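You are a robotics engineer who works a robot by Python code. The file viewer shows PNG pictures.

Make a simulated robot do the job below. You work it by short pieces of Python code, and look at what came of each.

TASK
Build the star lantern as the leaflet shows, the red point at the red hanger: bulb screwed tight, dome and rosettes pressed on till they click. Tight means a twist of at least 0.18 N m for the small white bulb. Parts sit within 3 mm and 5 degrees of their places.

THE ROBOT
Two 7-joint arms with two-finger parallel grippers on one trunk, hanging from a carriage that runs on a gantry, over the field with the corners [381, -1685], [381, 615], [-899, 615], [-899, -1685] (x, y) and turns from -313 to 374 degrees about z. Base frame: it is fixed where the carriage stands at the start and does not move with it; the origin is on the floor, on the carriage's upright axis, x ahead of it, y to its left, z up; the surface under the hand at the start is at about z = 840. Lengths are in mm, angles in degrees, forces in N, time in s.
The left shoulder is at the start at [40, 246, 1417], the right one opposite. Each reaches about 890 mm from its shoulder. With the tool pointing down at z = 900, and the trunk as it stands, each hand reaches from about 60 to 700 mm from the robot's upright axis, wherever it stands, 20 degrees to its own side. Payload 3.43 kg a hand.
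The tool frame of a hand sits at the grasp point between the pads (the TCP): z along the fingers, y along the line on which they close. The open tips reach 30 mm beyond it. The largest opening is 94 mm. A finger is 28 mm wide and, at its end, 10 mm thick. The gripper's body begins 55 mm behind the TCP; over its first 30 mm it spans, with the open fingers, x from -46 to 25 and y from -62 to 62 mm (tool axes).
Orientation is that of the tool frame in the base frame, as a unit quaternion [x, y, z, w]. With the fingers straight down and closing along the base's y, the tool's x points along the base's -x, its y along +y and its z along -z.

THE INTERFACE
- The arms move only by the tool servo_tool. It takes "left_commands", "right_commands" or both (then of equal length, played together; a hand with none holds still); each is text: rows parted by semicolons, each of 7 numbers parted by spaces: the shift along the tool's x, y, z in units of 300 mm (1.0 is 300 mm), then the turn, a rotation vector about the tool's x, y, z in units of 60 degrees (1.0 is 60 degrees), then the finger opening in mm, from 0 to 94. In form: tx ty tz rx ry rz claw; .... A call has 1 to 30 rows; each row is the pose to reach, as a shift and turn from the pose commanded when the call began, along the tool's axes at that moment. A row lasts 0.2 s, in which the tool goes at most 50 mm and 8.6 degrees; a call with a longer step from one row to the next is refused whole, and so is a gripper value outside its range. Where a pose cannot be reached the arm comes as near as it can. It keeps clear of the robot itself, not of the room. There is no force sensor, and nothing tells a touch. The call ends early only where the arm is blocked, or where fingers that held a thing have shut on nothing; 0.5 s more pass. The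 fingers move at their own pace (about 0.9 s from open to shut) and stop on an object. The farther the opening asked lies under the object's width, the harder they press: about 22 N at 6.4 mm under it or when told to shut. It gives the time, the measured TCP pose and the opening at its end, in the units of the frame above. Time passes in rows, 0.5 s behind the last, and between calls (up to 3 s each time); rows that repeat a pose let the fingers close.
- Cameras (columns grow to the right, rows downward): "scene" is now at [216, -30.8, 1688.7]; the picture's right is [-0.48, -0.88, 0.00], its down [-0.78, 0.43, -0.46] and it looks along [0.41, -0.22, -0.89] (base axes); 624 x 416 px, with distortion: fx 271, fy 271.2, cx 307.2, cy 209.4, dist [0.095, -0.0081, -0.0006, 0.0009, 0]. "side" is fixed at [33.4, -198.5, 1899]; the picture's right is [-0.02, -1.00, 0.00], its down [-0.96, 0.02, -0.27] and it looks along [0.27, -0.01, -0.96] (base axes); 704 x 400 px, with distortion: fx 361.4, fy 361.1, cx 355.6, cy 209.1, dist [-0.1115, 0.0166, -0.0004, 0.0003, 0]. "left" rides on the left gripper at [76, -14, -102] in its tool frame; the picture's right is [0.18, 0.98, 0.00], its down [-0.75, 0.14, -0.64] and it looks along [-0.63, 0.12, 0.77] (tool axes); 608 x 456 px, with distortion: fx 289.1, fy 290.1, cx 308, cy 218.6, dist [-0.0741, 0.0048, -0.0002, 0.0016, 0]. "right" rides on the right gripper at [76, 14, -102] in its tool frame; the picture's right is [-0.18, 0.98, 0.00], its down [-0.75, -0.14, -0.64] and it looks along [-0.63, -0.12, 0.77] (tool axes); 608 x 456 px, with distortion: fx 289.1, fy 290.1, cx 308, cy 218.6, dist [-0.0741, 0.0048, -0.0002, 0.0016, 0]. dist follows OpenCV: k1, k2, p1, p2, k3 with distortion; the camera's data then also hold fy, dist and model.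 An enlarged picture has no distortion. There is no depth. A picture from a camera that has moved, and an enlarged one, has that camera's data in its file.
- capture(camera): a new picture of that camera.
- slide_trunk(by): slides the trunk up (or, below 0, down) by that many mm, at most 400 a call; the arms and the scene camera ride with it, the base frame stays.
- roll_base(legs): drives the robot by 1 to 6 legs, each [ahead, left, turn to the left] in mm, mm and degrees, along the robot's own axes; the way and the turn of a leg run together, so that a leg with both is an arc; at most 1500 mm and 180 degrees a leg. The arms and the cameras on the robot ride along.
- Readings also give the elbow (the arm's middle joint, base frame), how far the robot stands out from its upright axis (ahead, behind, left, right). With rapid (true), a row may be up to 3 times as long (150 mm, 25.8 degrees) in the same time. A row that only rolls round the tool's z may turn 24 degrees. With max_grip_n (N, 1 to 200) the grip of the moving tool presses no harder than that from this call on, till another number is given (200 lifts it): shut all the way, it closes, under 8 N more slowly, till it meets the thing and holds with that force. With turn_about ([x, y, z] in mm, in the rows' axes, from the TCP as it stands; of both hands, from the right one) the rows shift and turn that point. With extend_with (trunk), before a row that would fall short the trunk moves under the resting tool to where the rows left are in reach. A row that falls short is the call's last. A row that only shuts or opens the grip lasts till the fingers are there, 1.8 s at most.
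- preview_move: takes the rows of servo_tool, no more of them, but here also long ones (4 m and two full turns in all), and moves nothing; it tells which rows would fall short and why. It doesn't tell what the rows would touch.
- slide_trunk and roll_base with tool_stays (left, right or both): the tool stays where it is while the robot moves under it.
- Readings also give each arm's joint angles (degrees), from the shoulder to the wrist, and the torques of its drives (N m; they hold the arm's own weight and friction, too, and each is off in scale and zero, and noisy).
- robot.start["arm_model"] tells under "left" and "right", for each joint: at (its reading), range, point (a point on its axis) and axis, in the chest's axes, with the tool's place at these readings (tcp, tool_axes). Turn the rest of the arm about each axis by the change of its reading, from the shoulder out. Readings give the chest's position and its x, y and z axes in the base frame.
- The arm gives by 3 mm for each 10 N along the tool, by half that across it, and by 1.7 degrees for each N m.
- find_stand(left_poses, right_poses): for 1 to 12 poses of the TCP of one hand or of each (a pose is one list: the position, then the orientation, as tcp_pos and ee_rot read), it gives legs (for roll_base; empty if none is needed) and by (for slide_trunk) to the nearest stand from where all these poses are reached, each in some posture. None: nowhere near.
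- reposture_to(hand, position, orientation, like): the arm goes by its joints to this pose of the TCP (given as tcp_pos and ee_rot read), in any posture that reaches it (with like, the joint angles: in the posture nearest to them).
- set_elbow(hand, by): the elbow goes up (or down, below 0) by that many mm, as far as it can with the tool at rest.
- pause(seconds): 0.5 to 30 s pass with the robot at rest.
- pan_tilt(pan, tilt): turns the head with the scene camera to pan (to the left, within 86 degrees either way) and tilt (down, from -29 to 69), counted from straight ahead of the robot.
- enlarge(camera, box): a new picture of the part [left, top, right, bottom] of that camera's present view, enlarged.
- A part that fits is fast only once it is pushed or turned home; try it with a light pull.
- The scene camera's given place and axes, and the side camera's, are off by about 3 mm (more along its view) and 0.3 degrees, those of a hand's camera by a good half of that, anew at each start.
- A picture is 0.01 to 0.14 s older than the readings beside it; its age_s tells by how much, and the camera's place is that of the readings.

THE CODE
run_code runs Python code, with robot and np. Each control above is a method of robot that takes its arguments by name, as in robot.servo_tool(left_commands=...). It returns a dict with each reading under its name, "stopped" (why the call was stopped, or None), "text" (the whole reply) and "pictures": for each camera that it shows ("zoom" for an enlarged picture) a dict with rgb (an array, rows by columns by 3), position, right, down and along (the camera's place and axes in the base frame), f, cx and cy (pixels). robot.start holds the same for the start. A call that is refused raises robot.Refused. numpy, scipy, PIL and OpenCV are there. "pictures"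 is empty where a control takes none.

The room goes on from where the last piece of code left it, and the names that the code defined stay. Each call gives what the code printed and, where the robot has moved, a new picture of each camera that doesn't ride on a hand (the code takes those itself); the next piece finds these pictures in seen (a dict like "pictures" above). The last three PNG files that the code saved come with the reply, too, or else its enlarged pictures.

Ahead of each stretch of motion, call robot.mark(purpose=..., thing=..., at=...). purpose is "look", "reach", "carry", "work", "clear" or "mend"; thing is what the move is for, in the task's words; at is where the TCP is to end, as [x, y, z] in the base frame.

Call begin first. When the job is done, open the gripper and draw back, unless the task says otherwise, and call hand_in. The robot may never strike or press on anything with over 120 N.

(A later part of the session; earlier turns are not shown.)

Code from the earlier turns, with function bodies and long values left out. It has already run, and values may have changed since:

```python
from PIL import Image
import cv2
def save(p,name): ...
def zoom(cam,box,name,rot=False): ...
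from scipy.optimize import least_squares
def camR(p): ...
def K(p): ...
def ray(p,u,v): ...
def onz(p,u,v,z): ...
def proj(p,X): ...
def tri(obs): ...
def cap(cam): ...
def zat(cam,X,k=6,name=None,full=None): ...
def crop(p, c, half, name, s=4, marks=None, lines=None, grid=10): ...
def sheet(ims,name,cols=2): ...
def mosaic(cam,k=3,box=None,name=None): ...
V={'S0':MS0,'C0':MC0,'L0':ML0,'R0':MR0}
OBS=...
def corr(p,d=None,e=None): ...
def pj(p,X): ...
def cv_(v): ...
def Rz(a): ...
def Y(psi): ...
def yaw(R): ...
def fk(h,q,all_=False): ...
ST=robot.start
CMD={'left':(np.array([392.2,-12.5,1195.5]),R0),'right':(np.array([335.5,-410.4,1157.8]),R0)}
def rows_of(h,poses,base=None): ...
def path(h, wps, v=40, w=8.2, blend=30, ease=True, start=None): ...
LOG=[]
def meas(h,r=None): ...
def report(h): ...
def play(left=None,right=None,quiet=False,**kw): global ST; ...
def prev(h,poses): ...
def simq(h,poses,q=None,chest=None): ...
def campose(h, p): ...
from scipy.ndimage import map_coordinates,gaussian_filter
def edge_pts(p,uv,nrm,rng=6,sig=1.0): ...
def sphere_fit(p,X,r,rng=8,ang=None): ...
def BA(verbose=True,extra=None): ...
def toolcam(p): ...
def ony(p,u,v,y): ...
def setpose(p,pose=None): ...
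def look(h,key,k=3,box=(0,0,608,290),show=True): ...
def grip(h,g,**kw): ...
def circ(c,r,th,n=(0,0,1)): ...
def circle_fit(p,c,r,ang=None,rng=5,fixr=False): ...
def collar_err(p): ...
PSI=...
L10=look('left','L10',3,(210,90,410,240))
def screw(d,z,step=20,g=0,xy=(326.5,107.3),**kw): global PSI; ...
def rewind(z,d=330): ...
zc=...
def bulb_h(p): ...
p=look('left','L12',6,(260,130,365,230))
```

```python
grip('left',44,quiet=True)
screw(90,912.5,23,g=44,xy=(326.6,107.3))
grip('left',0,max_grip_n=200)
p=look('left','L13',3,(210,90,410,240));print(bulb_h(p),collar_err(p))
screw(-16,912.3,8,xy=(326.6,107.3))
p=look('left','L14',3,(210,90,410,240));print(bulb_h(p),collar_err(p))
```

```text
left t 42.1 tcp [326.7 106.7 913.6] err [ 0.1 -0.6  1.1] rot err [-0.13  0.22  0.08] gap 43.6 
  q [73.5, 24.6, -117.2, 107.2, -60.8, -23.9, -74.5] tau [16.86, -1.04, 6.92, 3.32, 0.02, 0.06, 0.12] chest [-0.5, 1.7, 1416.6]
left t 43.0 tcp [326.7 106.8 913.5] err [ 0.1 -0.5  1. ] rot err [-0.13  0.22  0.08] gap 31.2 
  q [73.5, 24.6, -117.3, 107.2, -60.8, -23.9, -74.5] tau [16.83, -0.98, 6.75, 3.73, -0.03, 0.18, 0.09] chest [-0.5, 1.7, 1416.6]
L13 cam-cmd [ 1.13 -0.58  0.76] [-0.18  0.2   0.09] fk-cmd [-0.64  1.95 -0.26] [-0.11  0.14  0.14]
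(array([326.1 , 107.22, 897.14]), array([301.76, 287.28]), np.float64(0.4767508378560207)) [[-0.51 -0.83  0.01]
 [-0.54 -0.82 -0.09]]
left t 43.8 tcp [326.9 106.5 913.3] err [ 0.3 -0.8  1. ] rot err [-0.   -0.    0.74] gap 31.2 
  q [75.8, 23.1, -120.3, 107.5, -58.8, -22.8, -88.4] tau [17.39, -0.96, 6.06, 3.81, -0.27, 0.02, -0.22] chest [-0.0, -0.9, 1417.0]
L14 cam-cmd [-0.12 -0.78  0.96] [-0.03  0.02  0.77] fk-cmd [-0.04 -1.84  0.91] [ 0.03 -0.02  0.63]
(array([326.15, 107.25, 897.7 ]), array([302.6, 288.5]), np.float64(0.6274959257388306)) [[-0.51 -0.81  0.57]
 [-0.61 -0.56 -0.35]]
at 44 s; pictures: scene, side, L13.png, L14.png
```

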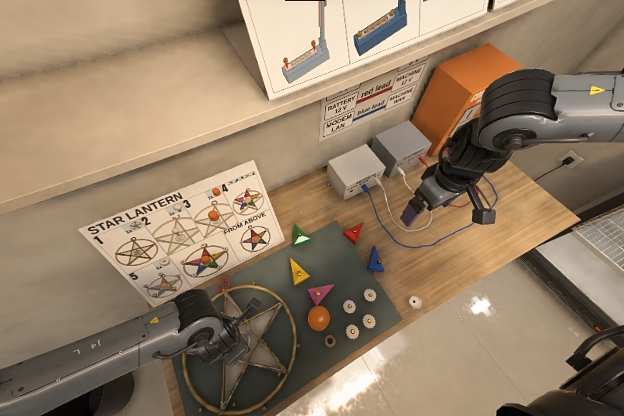

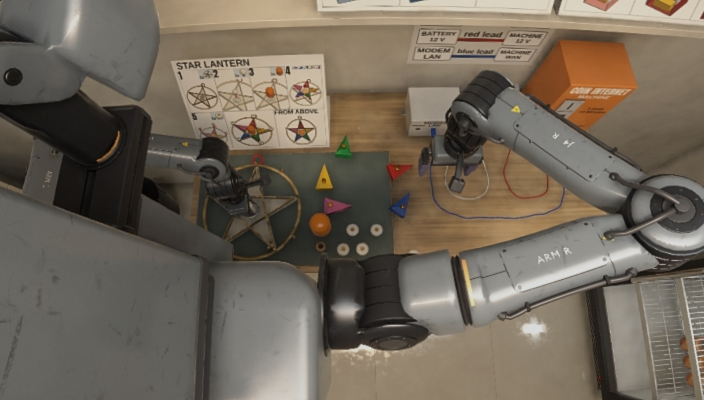

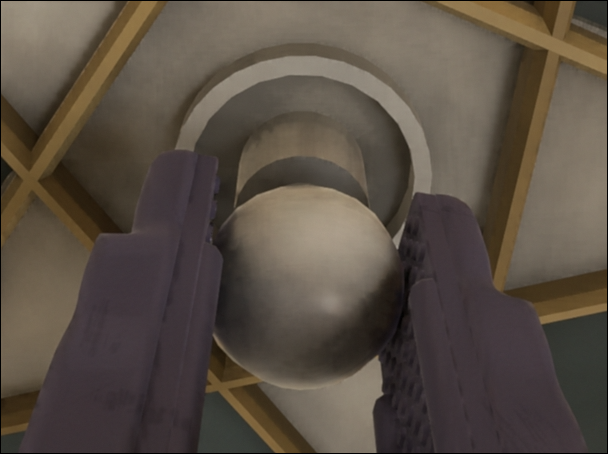

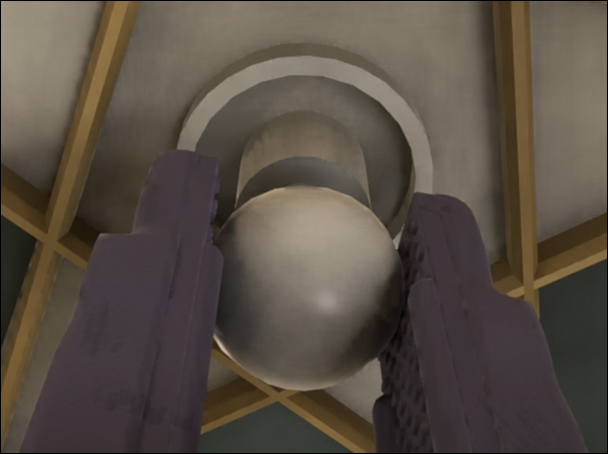

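```python
from scipy.spatial import ConvexHull
def hull_dist(uv,E):
    H=ConvexHull(uv).equations;return (E@H[:,:2].T+H[:,2]).max(1)
def hull_samples(uv,step=5):
    H=ConvexHull(uv);P=uv[np.r_[H.vertices,H.vertices[0]]];s=np.r_[0,np.cumsum(np.linalg.norm(np.diff(P,axis=0),axis=1))]
    t=np.arange(0,s[-1]-1,step);f=lambda t:np.c_[np.interp(t,s,P[:,0]),np.interp(t,s,P[:,1])]
    S=f(t);d=f(t+1)-S;n=np.c_[d[:,1],-d[:,0]];return S,n/np.linalg.norm(n,axis=1)[:,None]
def sil_fit(model,x0,views,rngs=(20,10,4,3),prior=None,keep=None,minw=6,verbose=True):
    x=np.array(x0,float)
    for rng in rngs:
        Es=[]
        for j,p in enumerate(views):
            S,n=hull_samples(pj(p,model(x)));h,w=p['rgb'].shape[:2]
            ok=(S[:,0]>rng+3)&(S[:,0]<w-rng-3)&(S[:,1]>rng+3)&(S[:,1]<h-rng-3);S,n=S[ok],n[ok]
            blk=cv2.dilate((p['rgb'].max(2)==0).astype(np.uint8),np.ones((2*rng+5,)*2,np.uint8));ok=blk[S[:,1].astype(int),S[:,0].astype(int)]==0;S,n=S[ok],n[ok]
            if keep: ok=keep(j,S,n);S,n=S[ok],n[ok]
            E,W=edge_pts(p,S,n,rng);Es.append(E[W>minw])
        def f(y):
            M=model(y);r=[hull_dist(pj(p,M),E) for p,E in zip(views,Es)]
            if prior is not None: r.append((y-x0)/np.array(prior))
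            return np.concatenate(r)
        s=least_squares(f,x,loss='cauchy',f_scale=max(1,rng/5),diff_step=1e-5);x=s.x
    if verbose: print('fit',x,[(len(E),round(float(np.median(abs(hull_dist(pj(p,model(x)),E)))),2)) for p,E in zip(views,Es)])
    return x
def overlay(p,M,name=None,pad=40,s=1,hull=True):
    uv=pj(p,M);c=(uv.max(0)+uv.min(0))/2;hf=((uv.max(0)-uv.min(0))/2+pad).astype(int)
    H=ConvexHull(uv);return crop(p,c,(int(hf[0]),int(hf[1])),name,s,lines=[uv[np.r_[H.vertices,H.vertices[0]]]],grid=50)
TH=np.arange(0,360,6)
def dome_m(x):
    cx,cy,r,z1,hc=x
    return np.concatenate([circ([cx,cy,851],r,TH)]+[circ([cx,cy,z1+hc*np.sin(a)],r*np.cos(a),TH) for a in np.radians(np.arange(0,90,8))])
vs=[cv_(k) for k in('S0','C0','L1','L2','L4')]
xd=sil_fit(dome_m,[271,-105,28.5,912,14],vs,rngs=(30,20,10,4,3))
sheet([overlay(p,dome_m(xd)) for p in vs],'a.png',3)
```

```text
fit [ 272.92 -105.05   28.92  897.62   32.66] [(83, 1.05), (87, 0.9), (121, 0.62), (215, 0.65), (33, 1.49)]
at 44 s; pictures: none, as the robot has not moved
```

View /workdir/runs/start0/a.png

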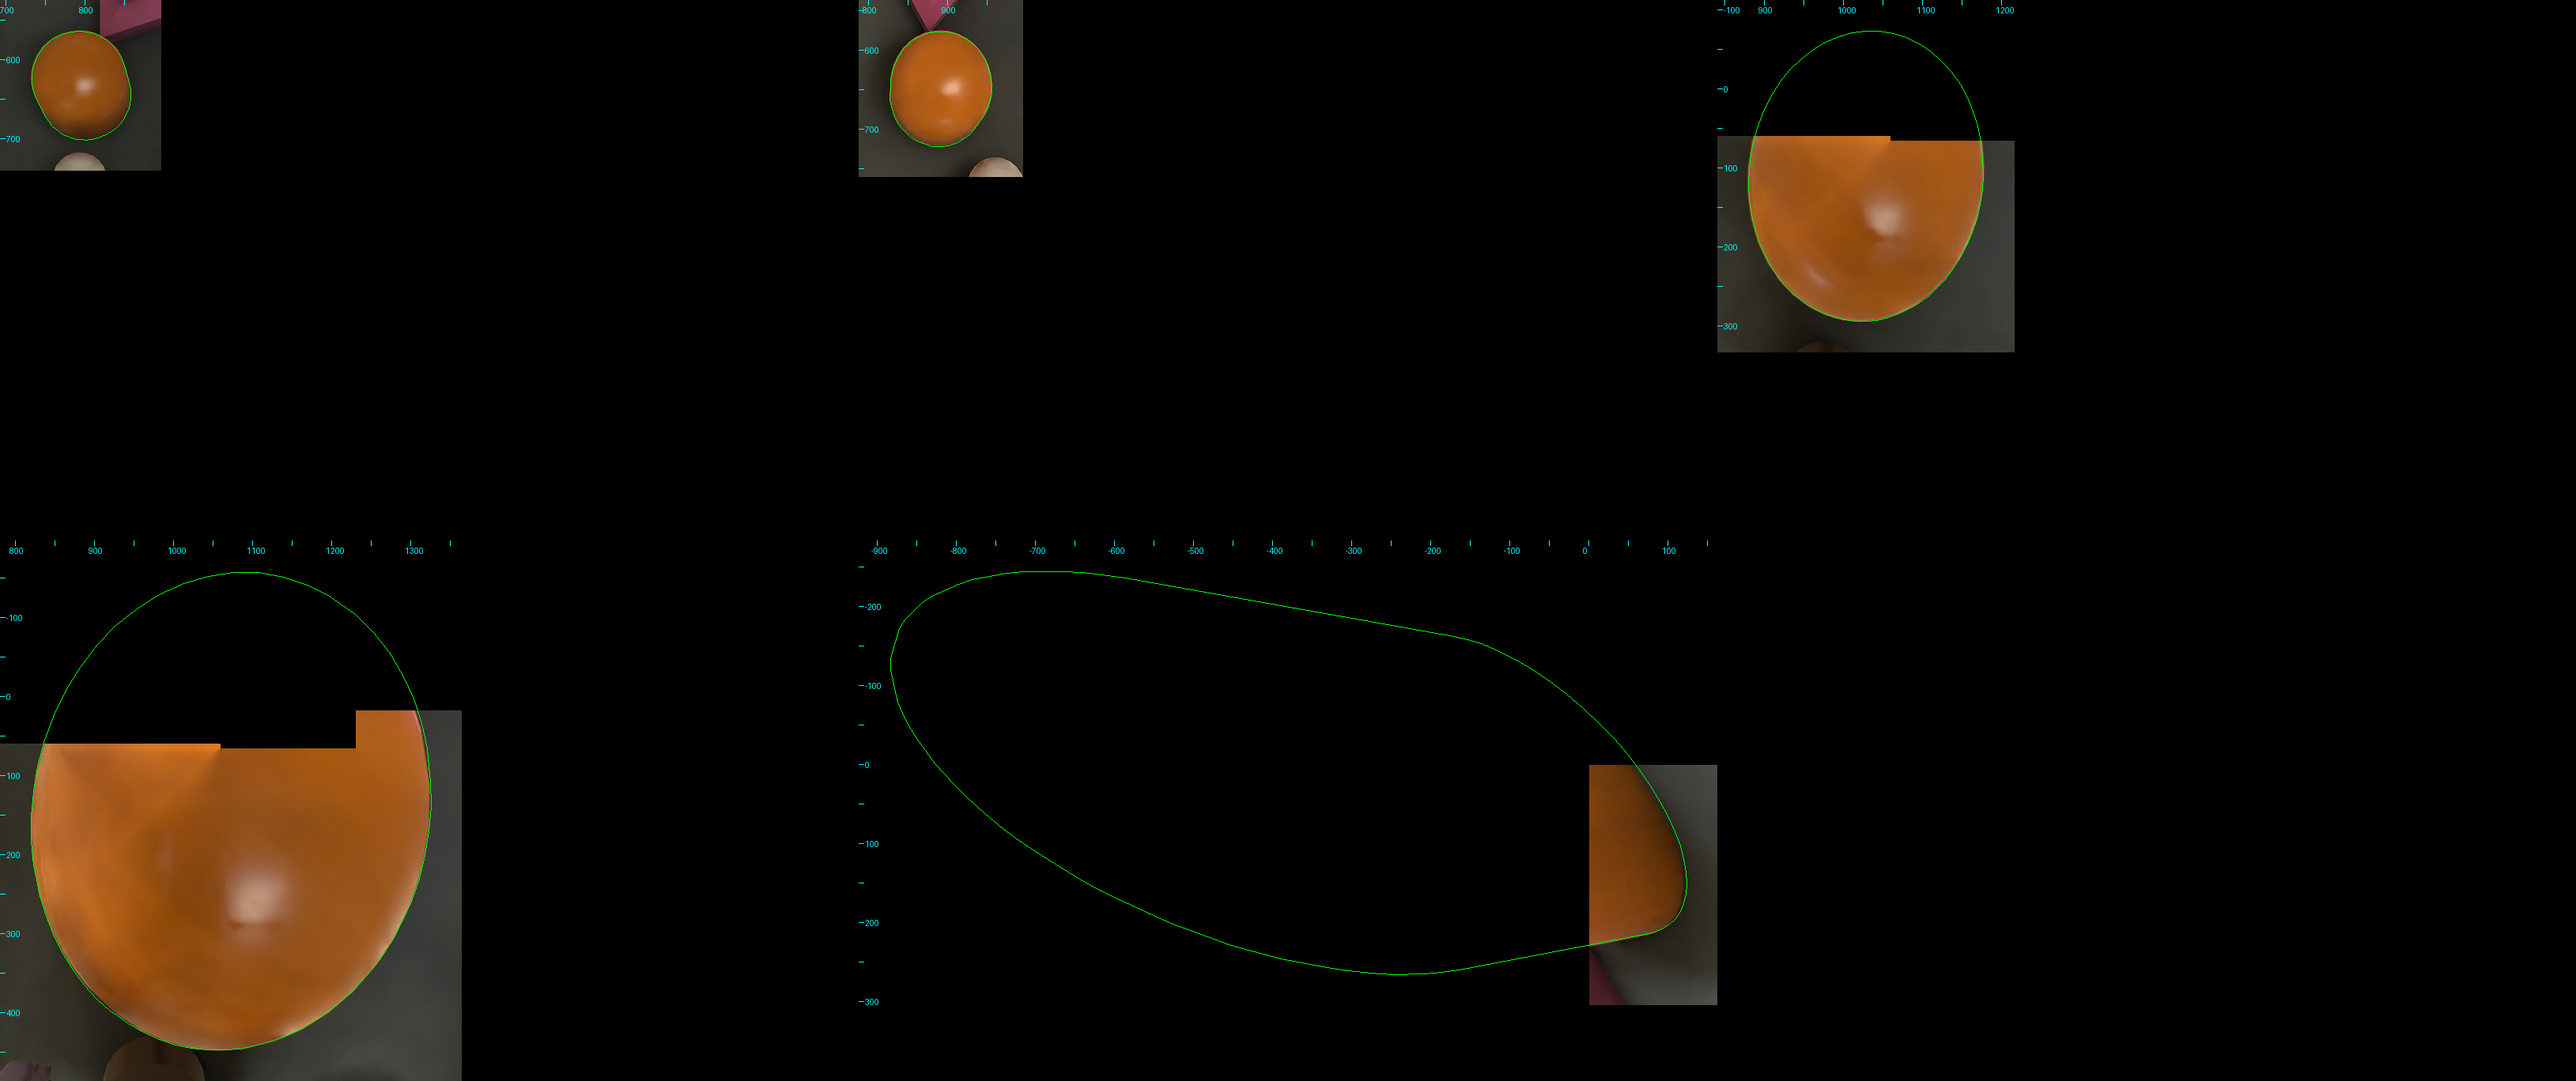

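```python
robot.mark(purpose='clear',thing='bulb',at=[326.6,107.3,960])
grip('left',50,quiet=True)
robot.mark(purpose='reach',thing='dome',at=[273,-105,900])
P=path('left',[([326.6,107.3,975],Y(103),62),([273,-105,975],Y(135),78)],v=40,blend=25)
play(left=P);PSI=135
L15=look('left','L15')
```

```text
left t 46.8 tcp [ 272.8 -104.9  974.9] err [-0.2  0.1 -0.1] rot err [-0.   -0.    0.08] gap 76.7 
  q [76.7, -11.2, -111.0, 94.3, -72.8, -14.4, -29.3] tau [15.63, -3.63, 7.83, 2.45, 0.02, 0.06, 0.15] chest [-0.0, -0.8, 1417.4]
L15 cam-cmd [0.34 0.17 0.72] [ 0.17 -0.1  -0.02] fk-cmd [-0.04 -0.63  0.98] [ 0.15 -0.09 -0.06]
at 47 s; pictures: scene, side, L15.png
```

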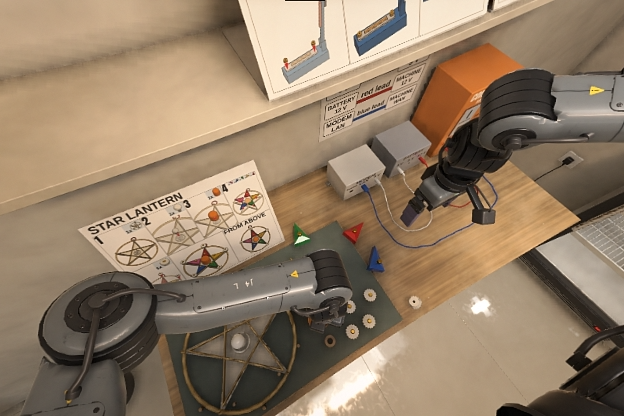

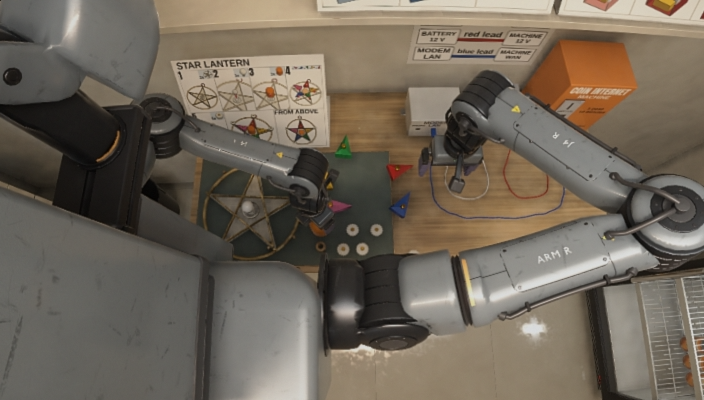

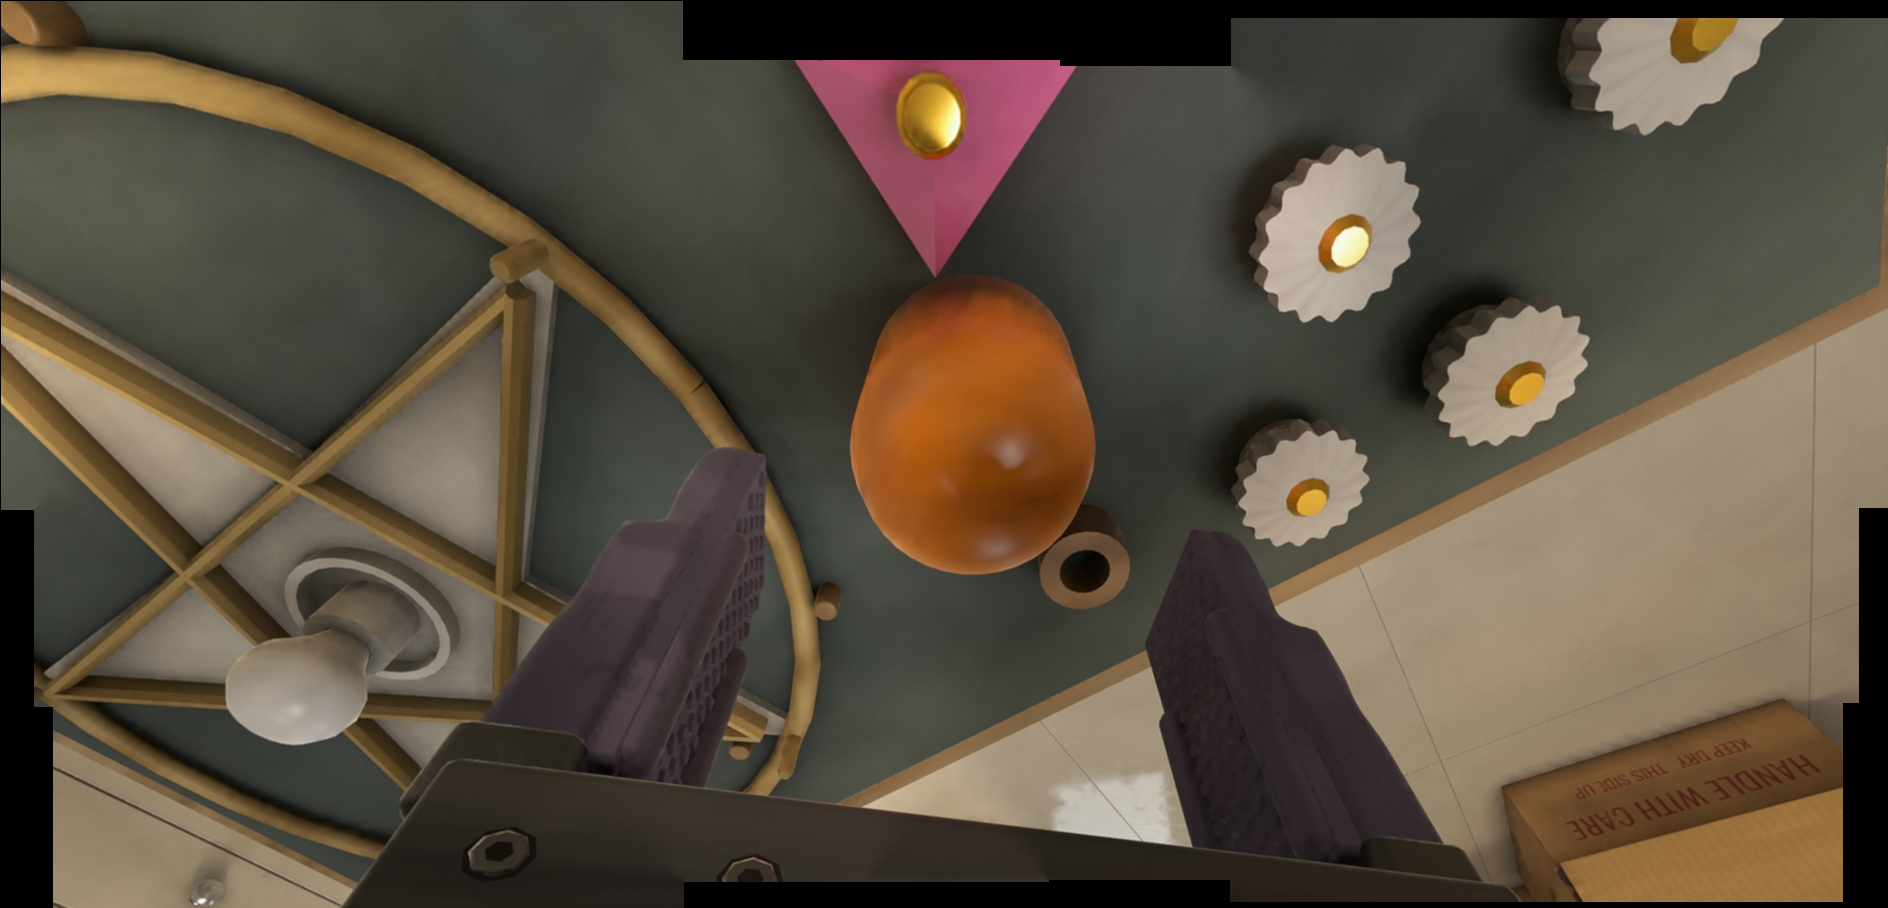

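```python
OBS['L15']=dict(pB=(935,276),pK=(931,113),ro1=(1350,247),ro3=(1311,502),ro4=(1527,389),p3=(826,609),p4=(738,752),mNR=(1879,286),p1=(18,18),pegY2=(502,267),c12=(293,484),c22=(187,579),c52=(505,599))
BA(['pB','pK','ro1','ro2','ro3','ro4','mNR','sock','col'])
def dome_m(x):
    cx,cy,r,z1,hc=x
    return np.concatenate([circ([cx,cy,851],r,TH)]+[circ([cx,cy,z1+hc*np.sin(a)],r*np.cos(a),TH) for a in np.radians(np.arange(0,90,8))])
vs=[cv_(k) for k in('L1','L2','L15')]
xd=sil_fit(dome_m,[272.5,-105,27.5,910,12],vs,rngs=(20,10,4,3))
overlay(vs[2],dome_m(xd),'a.png',s=2)
q=cv_('L15')
for n in('c12','c22','c52'): print(n,onz(q,*OBS['L15'][n],861.7))
print(onz(q,502,267,877.5),circle_fit(q,[326.15,107.25,861.64],21.85,np.arange(-170,10,4)),circle_fit(q,[326.15,107.25,861.64],25.25,np.arange(-170,10,4),rng=3))
```

```text
scene [ 1.76  0.2  -4.55  0.11  0.35  0.06] +- [2.07 2.09 1.8  0.15 0.14 0.11]
side [ 0.35 -0.92 -0.64 -0.15  0.16 -0.01] +- [2.1  2.29 2.08 0.12 0.11 0.1 ]
left [-0.36  0.31  2.42 -0.08 -0.14  0.05] +- [0.48 1.08 1.27 0.09 0.1  0.09]
right [ 0.6   0.84  2.1   0.02  0.04 -0.13] +- [1.13 1.27 1.49 0.14 0.12 0.11]
S0 rms 1.04 [ 0. -0.  0.] [-0.  0. -0.] []
C0 rms 1.44 [-0.04 -0.03  0.03] [-0.01  0.   -0.01] [('bA', 4.1), ('c4', 3.9)]
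L0 rms 1.00 [-0.06  0.08 -0.21] [ 0.04  0.01 -0.02] []
R0 rms 1.05 [ 0.11  0.03 -0.01] [-0.    0.    0.01] []
L1 rms 0.73 [0.07 0.   0.53] [ 0.01  0.   -0.02] []
L2 rms 0.67 [-0.26  0.04 -0.63] [-0.    0.   -0.03] []
L4 rms 1.09 [ 0.07 -0.06  0.31] [-0.05 -0.02  0.06] []
L15 rms 1.08 [ 0.06 -0.06 -0.08] [-0.   -0.01  0.  ] []
col [325.33 107.02 863.65] [0.53 0.51 2.18]
mNR [ 158.58 -317.82  850.78] [0.76 0.88 1.97]
pB [ 305.66 -116.46  872.49] [0.4  0.46 1.91]
pK [ 331.31 -135.08  893.04] [0.39 0.42 1.86]
ro1 [ 258.19 -197.66  879.62] [0.43 0.5  1.83]
ro2 [ 256.45 -268.06  877.98] [0.55 0.76 1.99]
ro3 [ 201.5  -169.76  879.55] [0.49 0.48 1.84]
ro4 [ 201.51 -224.89  878.89] [0.53 0.57 1.83]
sock [325.85 107.19 875.57] [0.5  0.5  2.11]
fit [ 272.88 -105.04   29.05  896.61   33.38] [(122, 0.6), (216, 0.84), (161, 1.04)]
c12 [366.8   76.18 861.7 ]
c22 [369.68 138.87 861.7 ]
c52 [306.39  60.22 861.7 ]
[364.16 -35.56 877.5 ] (array([326.81, 106.78, 861.64]), np.float64(21.71775578947453), np.float64(0.0456619160549252)) (array([326.87, 106.69, 861.64]), np.float64(25.12015456854893), np.float64(0.03585587244546318))
at 47 s; pictures: a.png
```

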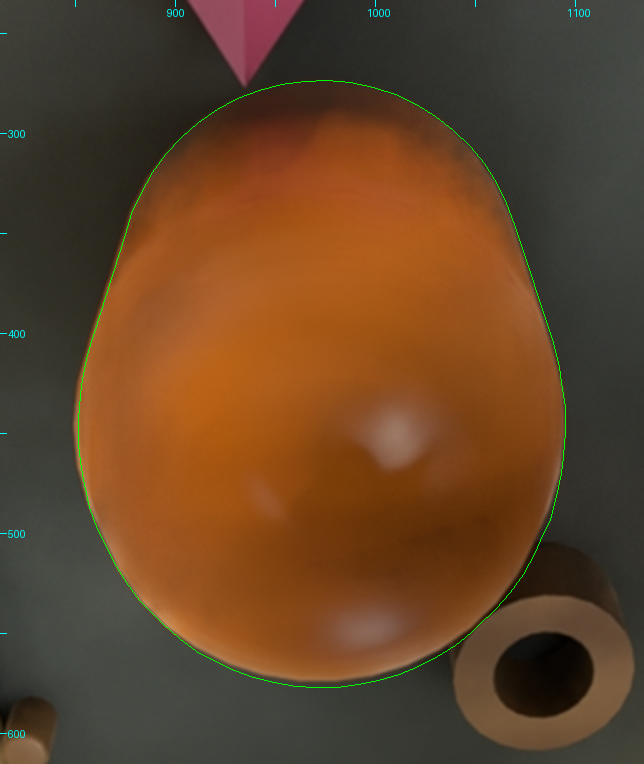

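View /workdir/runs/start0/a.png

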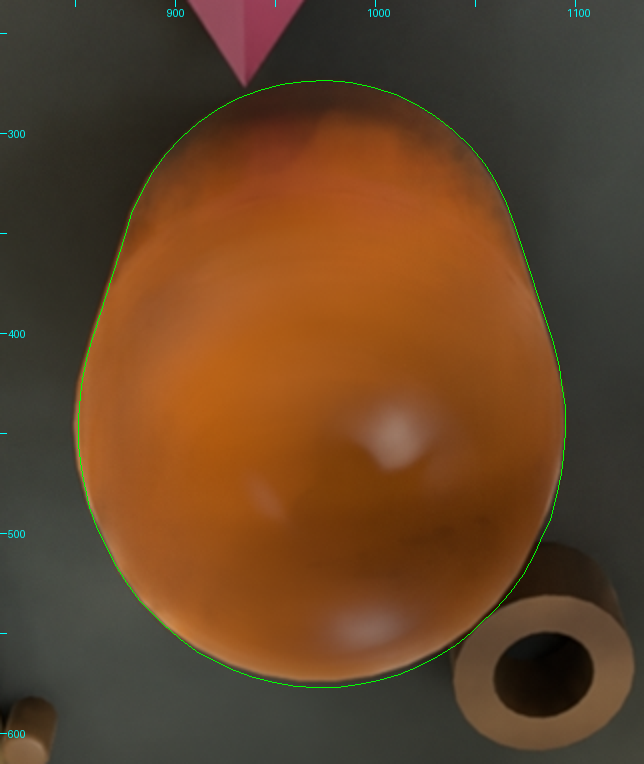

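```python
P=path('left',[([272.9,-105,900],Y(135),72)],v=30)
P.append((P[-1][0],P[-1][1],0))
play(left=P)
L16=look('left','L16',3,(110,0,510,280))
```

```text
left t 49.0 tcp [ 273.1 -104.4  900.7] err [0.2 0.6 0.7] rot err [ 0.11 -0.04 -0.18] gap 57.7 
  q [69.4, -12.9, -118.2, 84.1, -64.9, -17.7, -37.1] tau [15.53, -5.15, 7.31, 2.77, 0.02, 0.17, 0.17] chest [-0.0, -0.9, 1417.4]
L16 cam-cmd [ 0.38 -0.14  0.29] [ 0.04 -0.04 -0.23] fk-cmd [-0.3  -0.82  0.54] [ 0.12 -0.1  -0.22]
at 49 s; pictures: scene, side, L16.png
```

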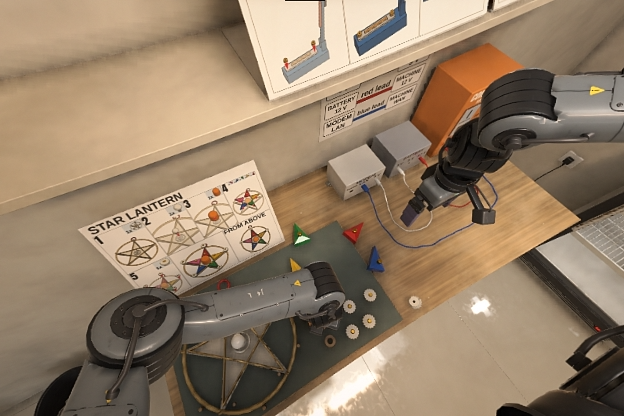

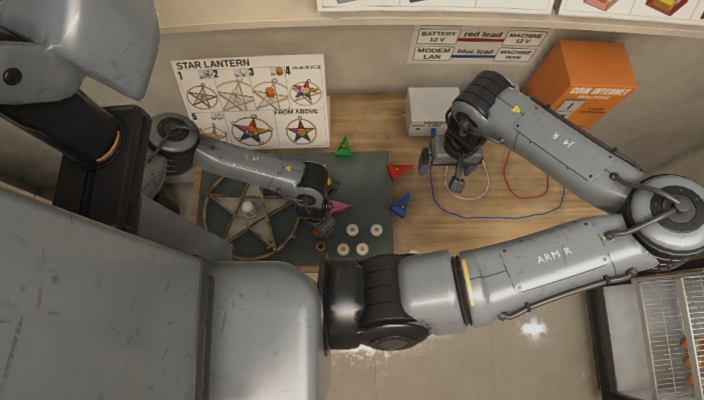

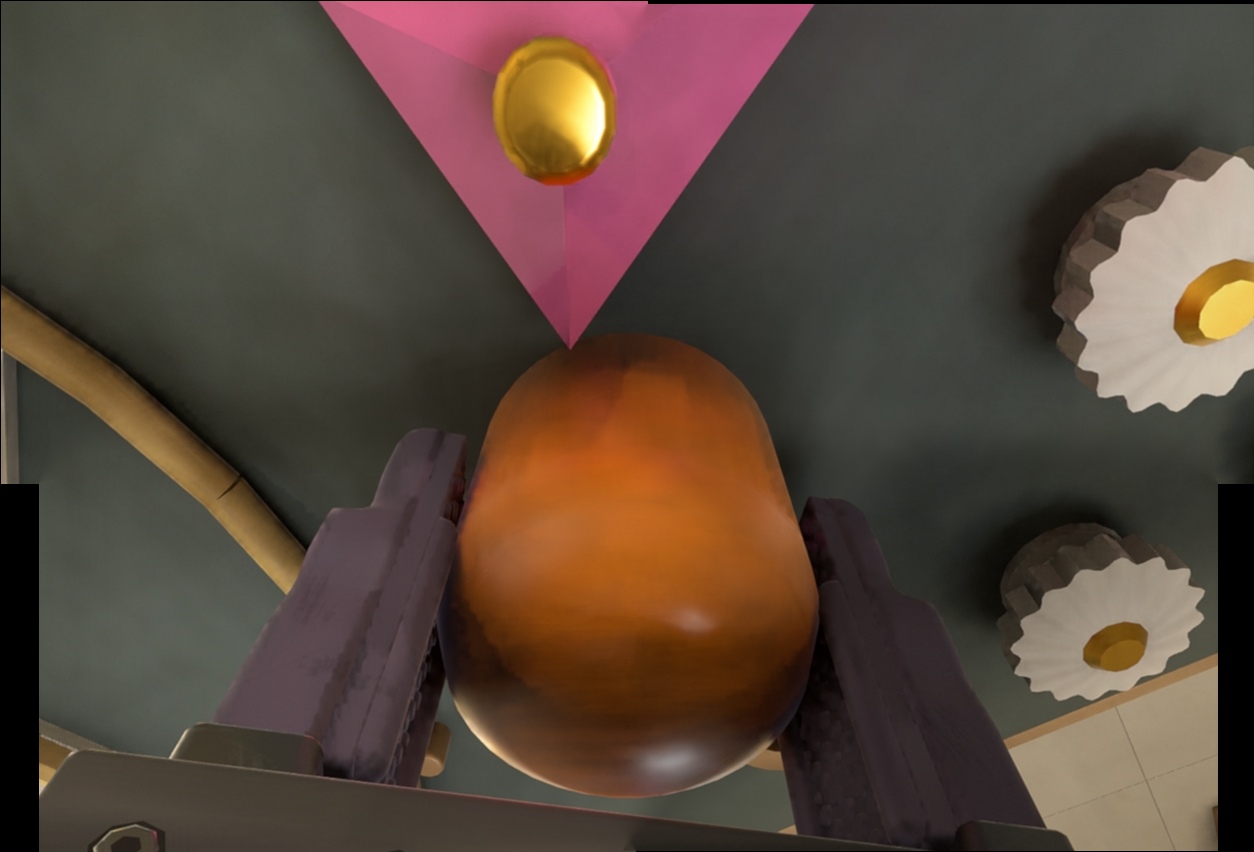

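```python
robot.mark(purpose='carry',thing='dome',at=[326.7,107,904])
P=path('left',[([272.9,-105,965],Y(135),0),([295,-10,992],Y(135),0),([326.7,107,990],Y(135),0),([326.7,107,927],Y(135),0)],v=32,blend=22)
print(np.array([p[0] for p in P]))
play(left=P)
L17=look('left','L17')
```

```text
[[ 272.9  -105.    919.11]
 [ 273.06 -104.32  950.44]
 [ 276.84  -88.08  969.61]
 [ 283.75  -58.36  978.26]
 [ 290.71  -28.45  986.74]
 [ 298.24    1.8   991.49]
 [ 306.52   32.52  991.27]
 [ 314.85   63.27  990.75]
 [ 322.96   93.21  989.41]
 [ 326.66  106.86  971.46]
 [ 326.7   107.    939.74]
 [ 326.7   107.    927.  ]]
left t 51.9 tcp [326.1 107.2 927.1] err [-0.6  0.2  0.1] rot err [ 0.15  0.06 -0.18] gap 57.7 
  q [78.8, 22.7, -121.7, 110.0, -58.9, -21.5, -51.0] tau [17.27, -0.65, 5.97, 3.82, 0.07, 0.07, 0.07] chest [-0.0, -0.9, 1417.2]
L17 cam-cmd [-0.22  0.9   1.5 ] [ 0.17 -0.03 -0.24] fk-cmd [-1.82 -0.79  0.46] [ 0.17  0.01 -0.26]
at 52 s; pictures: scene, side, L17.png
```

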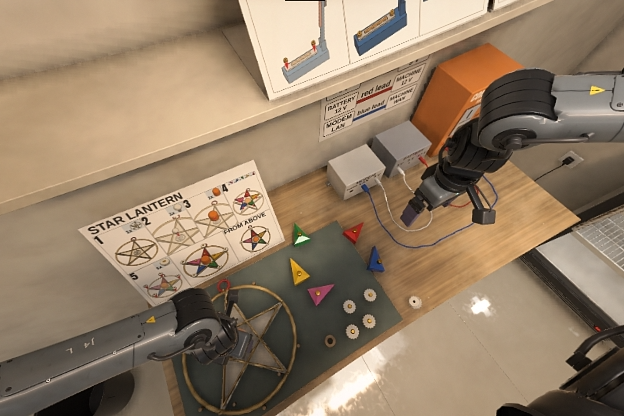

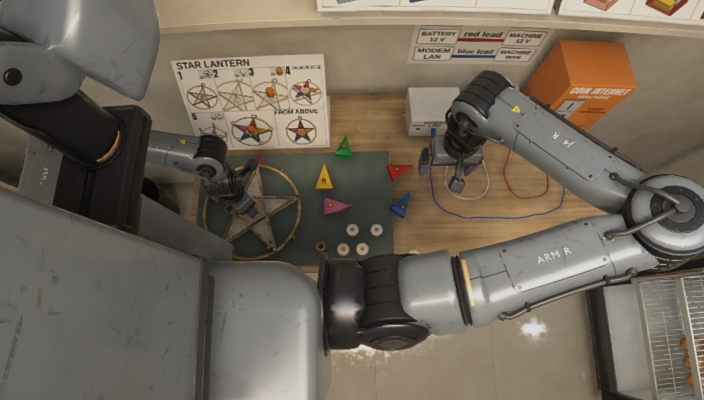

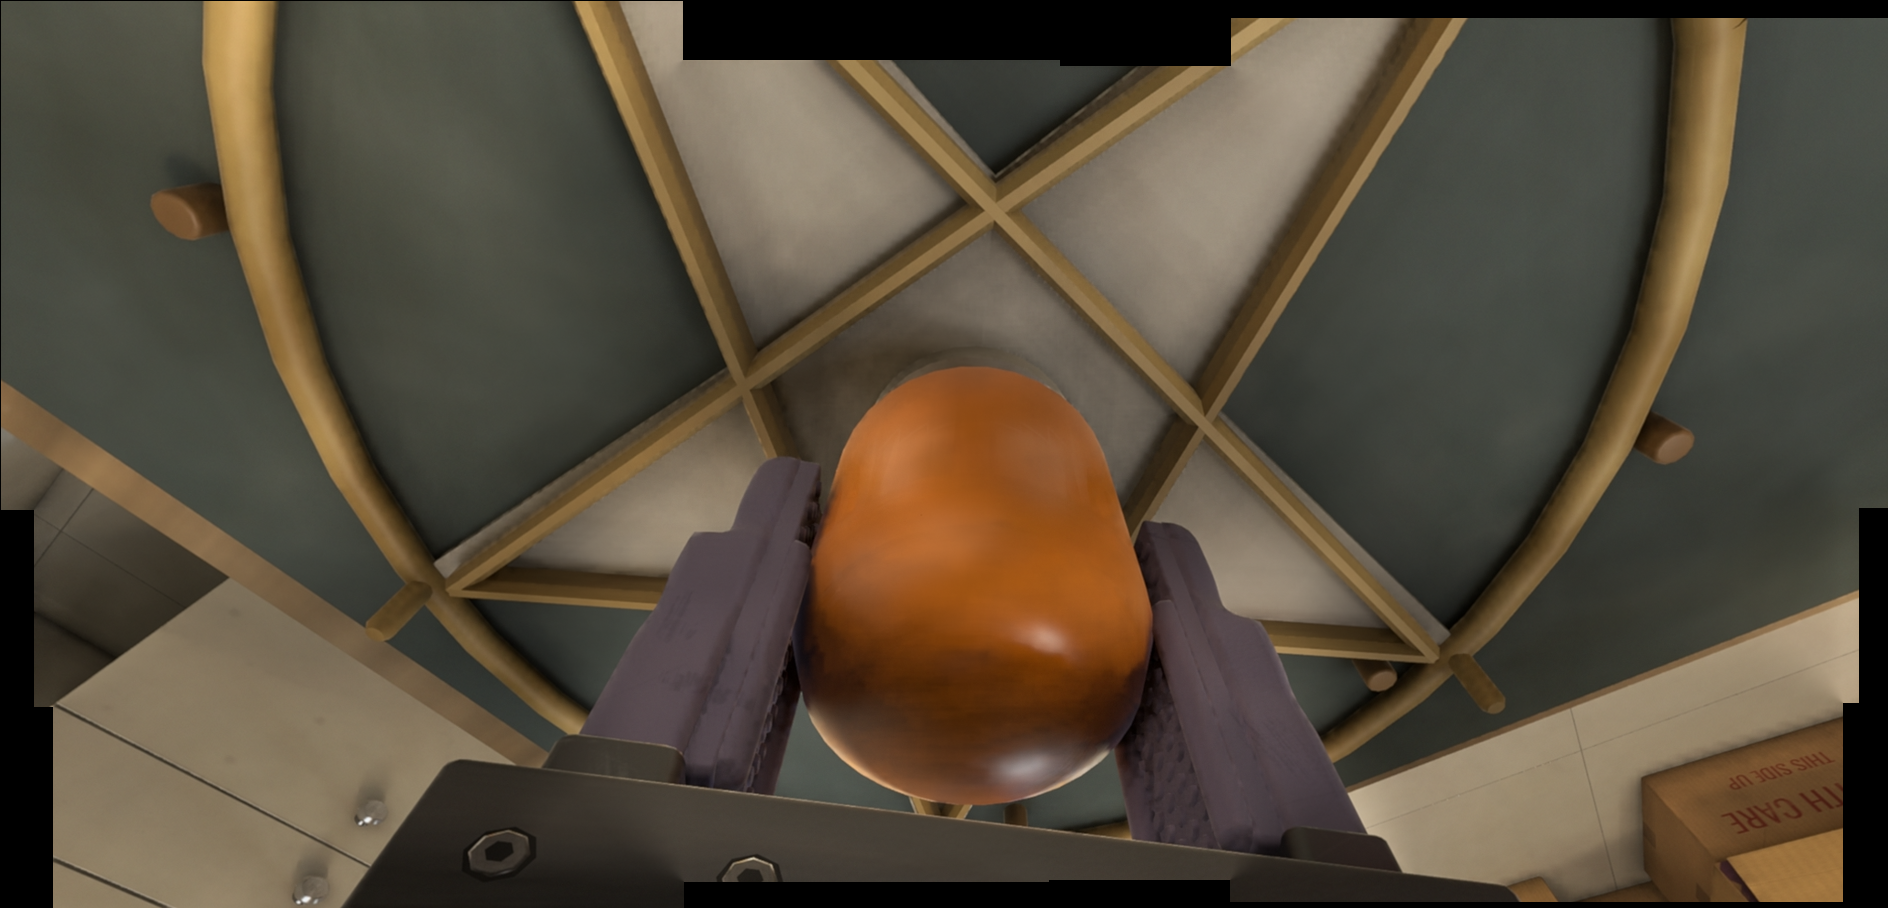

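```python
def U(a): return np.array([np.cos(np.radians(a)),np.sin(np.radians(a))])
def woodmask(p):
    hsv=cv2.cvtColor(cv2.GaussianBlur(p['rgb'],(0,0),1),cv2.COLOR_RGB2HSV);return (hsv[...,0]>=14)&(hsv[...,0]<=26)&(hsv[...,1]>100)&(hsv[...,1]<205)
def star_fit(p,x0,zt=861.7,rngs=(5,3,2.5),name=None,free=True):
    # x: cx,cy,theta,d,w
    x=np.array(x0,float);wm=woodmask(p);h,w=wm.shape
    ss=np.array([s for s in np.arange(-112,112.1,2) if abs(abs(s)-30.6)>6])
    for rng in rngs:
        Q=[]
        for k in range(5):
            n=U(x[2]+72*k);t=U(x[2]+72*k+90)
            for sg in(-1,1):
                X=np.c_[x[:2]+n*(x[3]+sg*x[4])+np.outer(ss,t),np.full(len(ss),zt)];uv=pj(p,X);tt=pj(p,X+np.r_[t,0])-uv;nn=np.c_[tt[:,1],-tt[:,0]];nn/=np.linalg.norm(nn,axis=1)[:,None]
                uc=pj(p,X-np.r_[n*sg*x[4],0]);ok=(uc[:,0]>12)&(uc[:,0]<w-12)&(uc[:,1]>12)&(uc[:,1]<h-12)
                ok[ok]=wm[uc[ok,1].astype(int),uc[ok,0].astype(int)]
                if ok.sum()==0: continue
                E,W=edge_pts(p,uv[ok],nn[ok],rng,.8)
                Q+=[(k,sg,*onz(p,*e,zt)[:2]) for e in E[W>3]]
        Q=np.array(Q)
        f=lambda y:np.r_[((Q[:,2:]-y[:2])*U(y[2]+72*Q[:,0]).T).sum(1)-y[3]-Q[:,1]*y[4],(y[3:]-np.array(x0)[3:])*(0.01 if free else 30)]
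        s=least_squares(f,x,loss='cauchy',f_scale=.2);x=s.x
    if name:
        uv=pj(p,np.c_[Q[:,2:],np.full(len(Q),zt)]);im=p['rgb'].copy()
        for (u,v),e in zip(uv,s.fun): cv2.circle(im,(int(round(u)),int(round(v))),1,(0,255,0) if abs(e)<.25 else (255,0,0),-1)
        Image.fromarray(im).save(name)
    return x,len(Q),round(float(np.median(abs(s.fun))),3)
_ep=edge_pts;_gc={}
def edge_pts(p,uv,nrm,rng=6,sig=1.0):
    key=(id(p['rgb']),sig)
    if key not in _gc or _gc[key][0] is not p['rgb']:
        if len(_gc)>8:_gc.clear()
        _gc[key]=(p['rgb'],cv2.GaussianBlur(p['rgb'].astype(np.float32),(0,0),sig))
    im=_gc[key][1];t=np.arange(-rng-.5,rng+.51,.25)
    if len(uv)==0: return np.zeros((0,2)),np.zeros(0)
    S=uv[:,None]+t[None,:,None]*nrm[:,None]
    pr_=np.stack([map_coordinates(im[...,c],[S[...,1],S[...,0]],order=1,mode='nearest') for c in range(3)],-1)
    g=np.linalg.norm(pr_[:,4:]-pr_[:,:-4],axis=2);k=g.argmax(1);gm=g.max(1);tt=t[2:-2]
    w=np.maximum(g-gm[:,None]*.6,0)*(abs(np.arange(len(tt))[None]-k[:,None])<=6)+1e-12
    return uv+nrm*((w@tt)/w.sum(1))[:,None],gm
for k,x0 in(('L4',[326.15,107.25,0,42.1,1.4]),('L5',[326.6,107.4,0,42.1,1.4]),('L15',[326.8,106.8,-3,42.1,1.4]),('L17',[326.8,106.8,-3,42.1,1.4])):
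    print(k,star_fit(corr(V[k]),x0,name='a.png' if k=='L17' else None))
for k in('L4','L5'): print(k,circle_fit(corr(V[k]),[326.3,107.3,861.7],25.25,np.arange(80,280,4)))
for k,z in(('L15',851),('L16',851),('L17',878)):
    c=[272.9,-105,z] if k!='L17' else [326.7,107,z]
    print(k,circle_fit(corr(V[k]),c,29,np.arange(-45-65,-45+55,3),rng=8,fixr=True))
```

```text
L4 (array([327.  , 107.36,   0.03,  42.47,   1.09]), 714, 0.049)
L5 (array([327.93, 107.49,   0.26,  42.52,   1.08]), 676, 0.04)
L15 (array([326.67, 106.87,  -3.26,  41.65,   2.63]), 634, 0.118)
L17 (array([326.23, 107.91,  -3.19,  42.54,   1.09]), 560, 0.036)
L4 (array([325.79, 107.24, 861.7 ]), np.float64(25.224927444045427), np.float64(0.03104447235068797))
L5 (array([326.53, 107.36, 861.7 ]), np.float64(25.191345022285233), np.float64(0.024997404988257088))
L15 (array([ 272.91, -104.81,  851.  ]), 29, np.float64(0.02951792930699426))
L16 (array([ 272.84, -104.72,  851.  ]), 29, np.float64(0.03673780013560801))
L17 (array([326.63, 107.3 , 878.  ]), 29, np.float64(0.04052782060485072))
at 52 s; pictures: a.png
```

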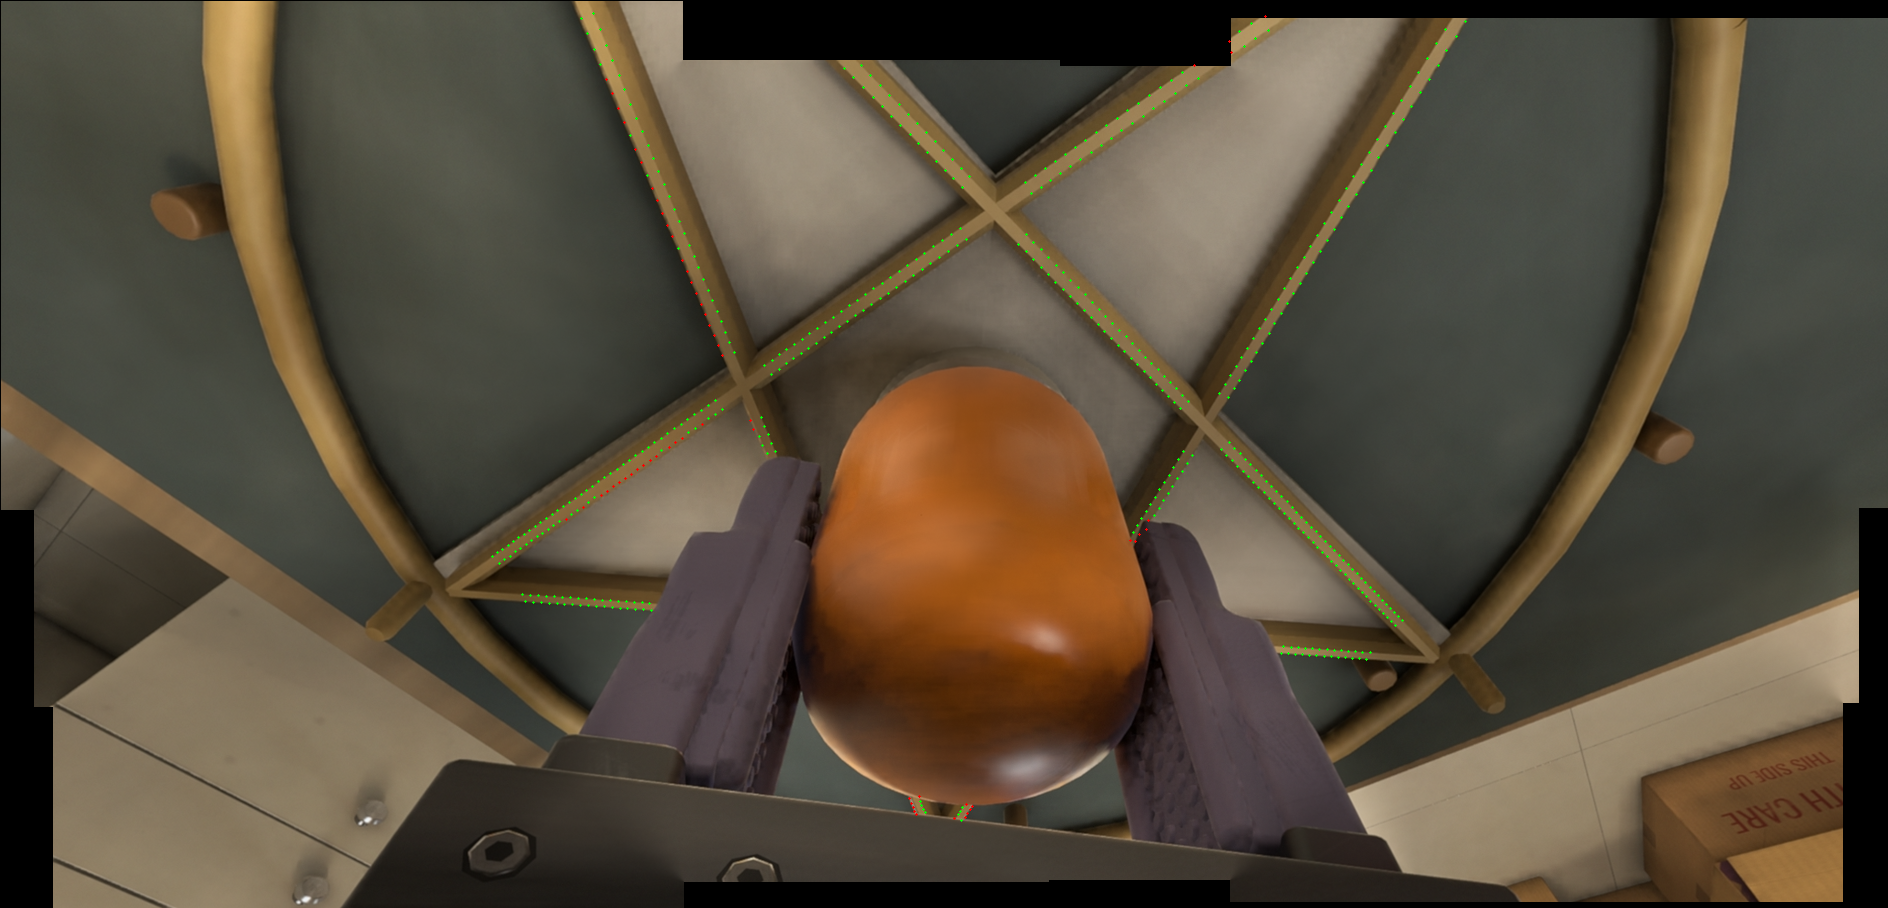

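```python
for zt in(863,864,865,866):
    print(zt)
    for k in('L15','L17'):
        q=corr(V[k]);o=q['position']
        c0=np.array([326.23,107.91]) if k=='L17' else np.array([326.9,106.8]);z0=861.7 if k=='L17' else 864.7;d0=42.54 if k=='L17' else 41.8
        s=(o[2]-zt)/(o[2]-z0)
        print('  ',k,star_fit(q,[*(o[:2]+(c0-o[:2])*s),-3.25,d0*s,1.07],zt,rngs=(3,2,2),name='a.png' if k=='L15' else None))
```

```text
863
   L15 (array([326.73, 108.92,  -3.33,  41.92,   1.09]), 627, 0.04)
   L17 (array([326.72, 107.58,  -3.19,  42.21,   1.08]), 553, 0.037)
864
   L15 (array([326.77, 107.72,  -3.33,  41.72,   1.08]), 628, 0.041)
   L17 (array([327.11, 107.31,  -3.19,  41.95,   1.08]), 553, 0.037)
865
   L15 (array([326.81, 106.51,  -3.33,  41.52,   1.08]), 632, 0.042)
   L17 (array([327.49, 107.05,  -3.19,  41.7 ,   1.07]), 550, 0.036)
866
   L15 (array([326.86, 105.31,  -3.33,  41.32,   1.07]), 628, 0.042)
   L17 (array([327.87, 106.79,  -3.19,  41.44,   1.06]), 549, 0.035)
at 52 s; pictures: a.png
```

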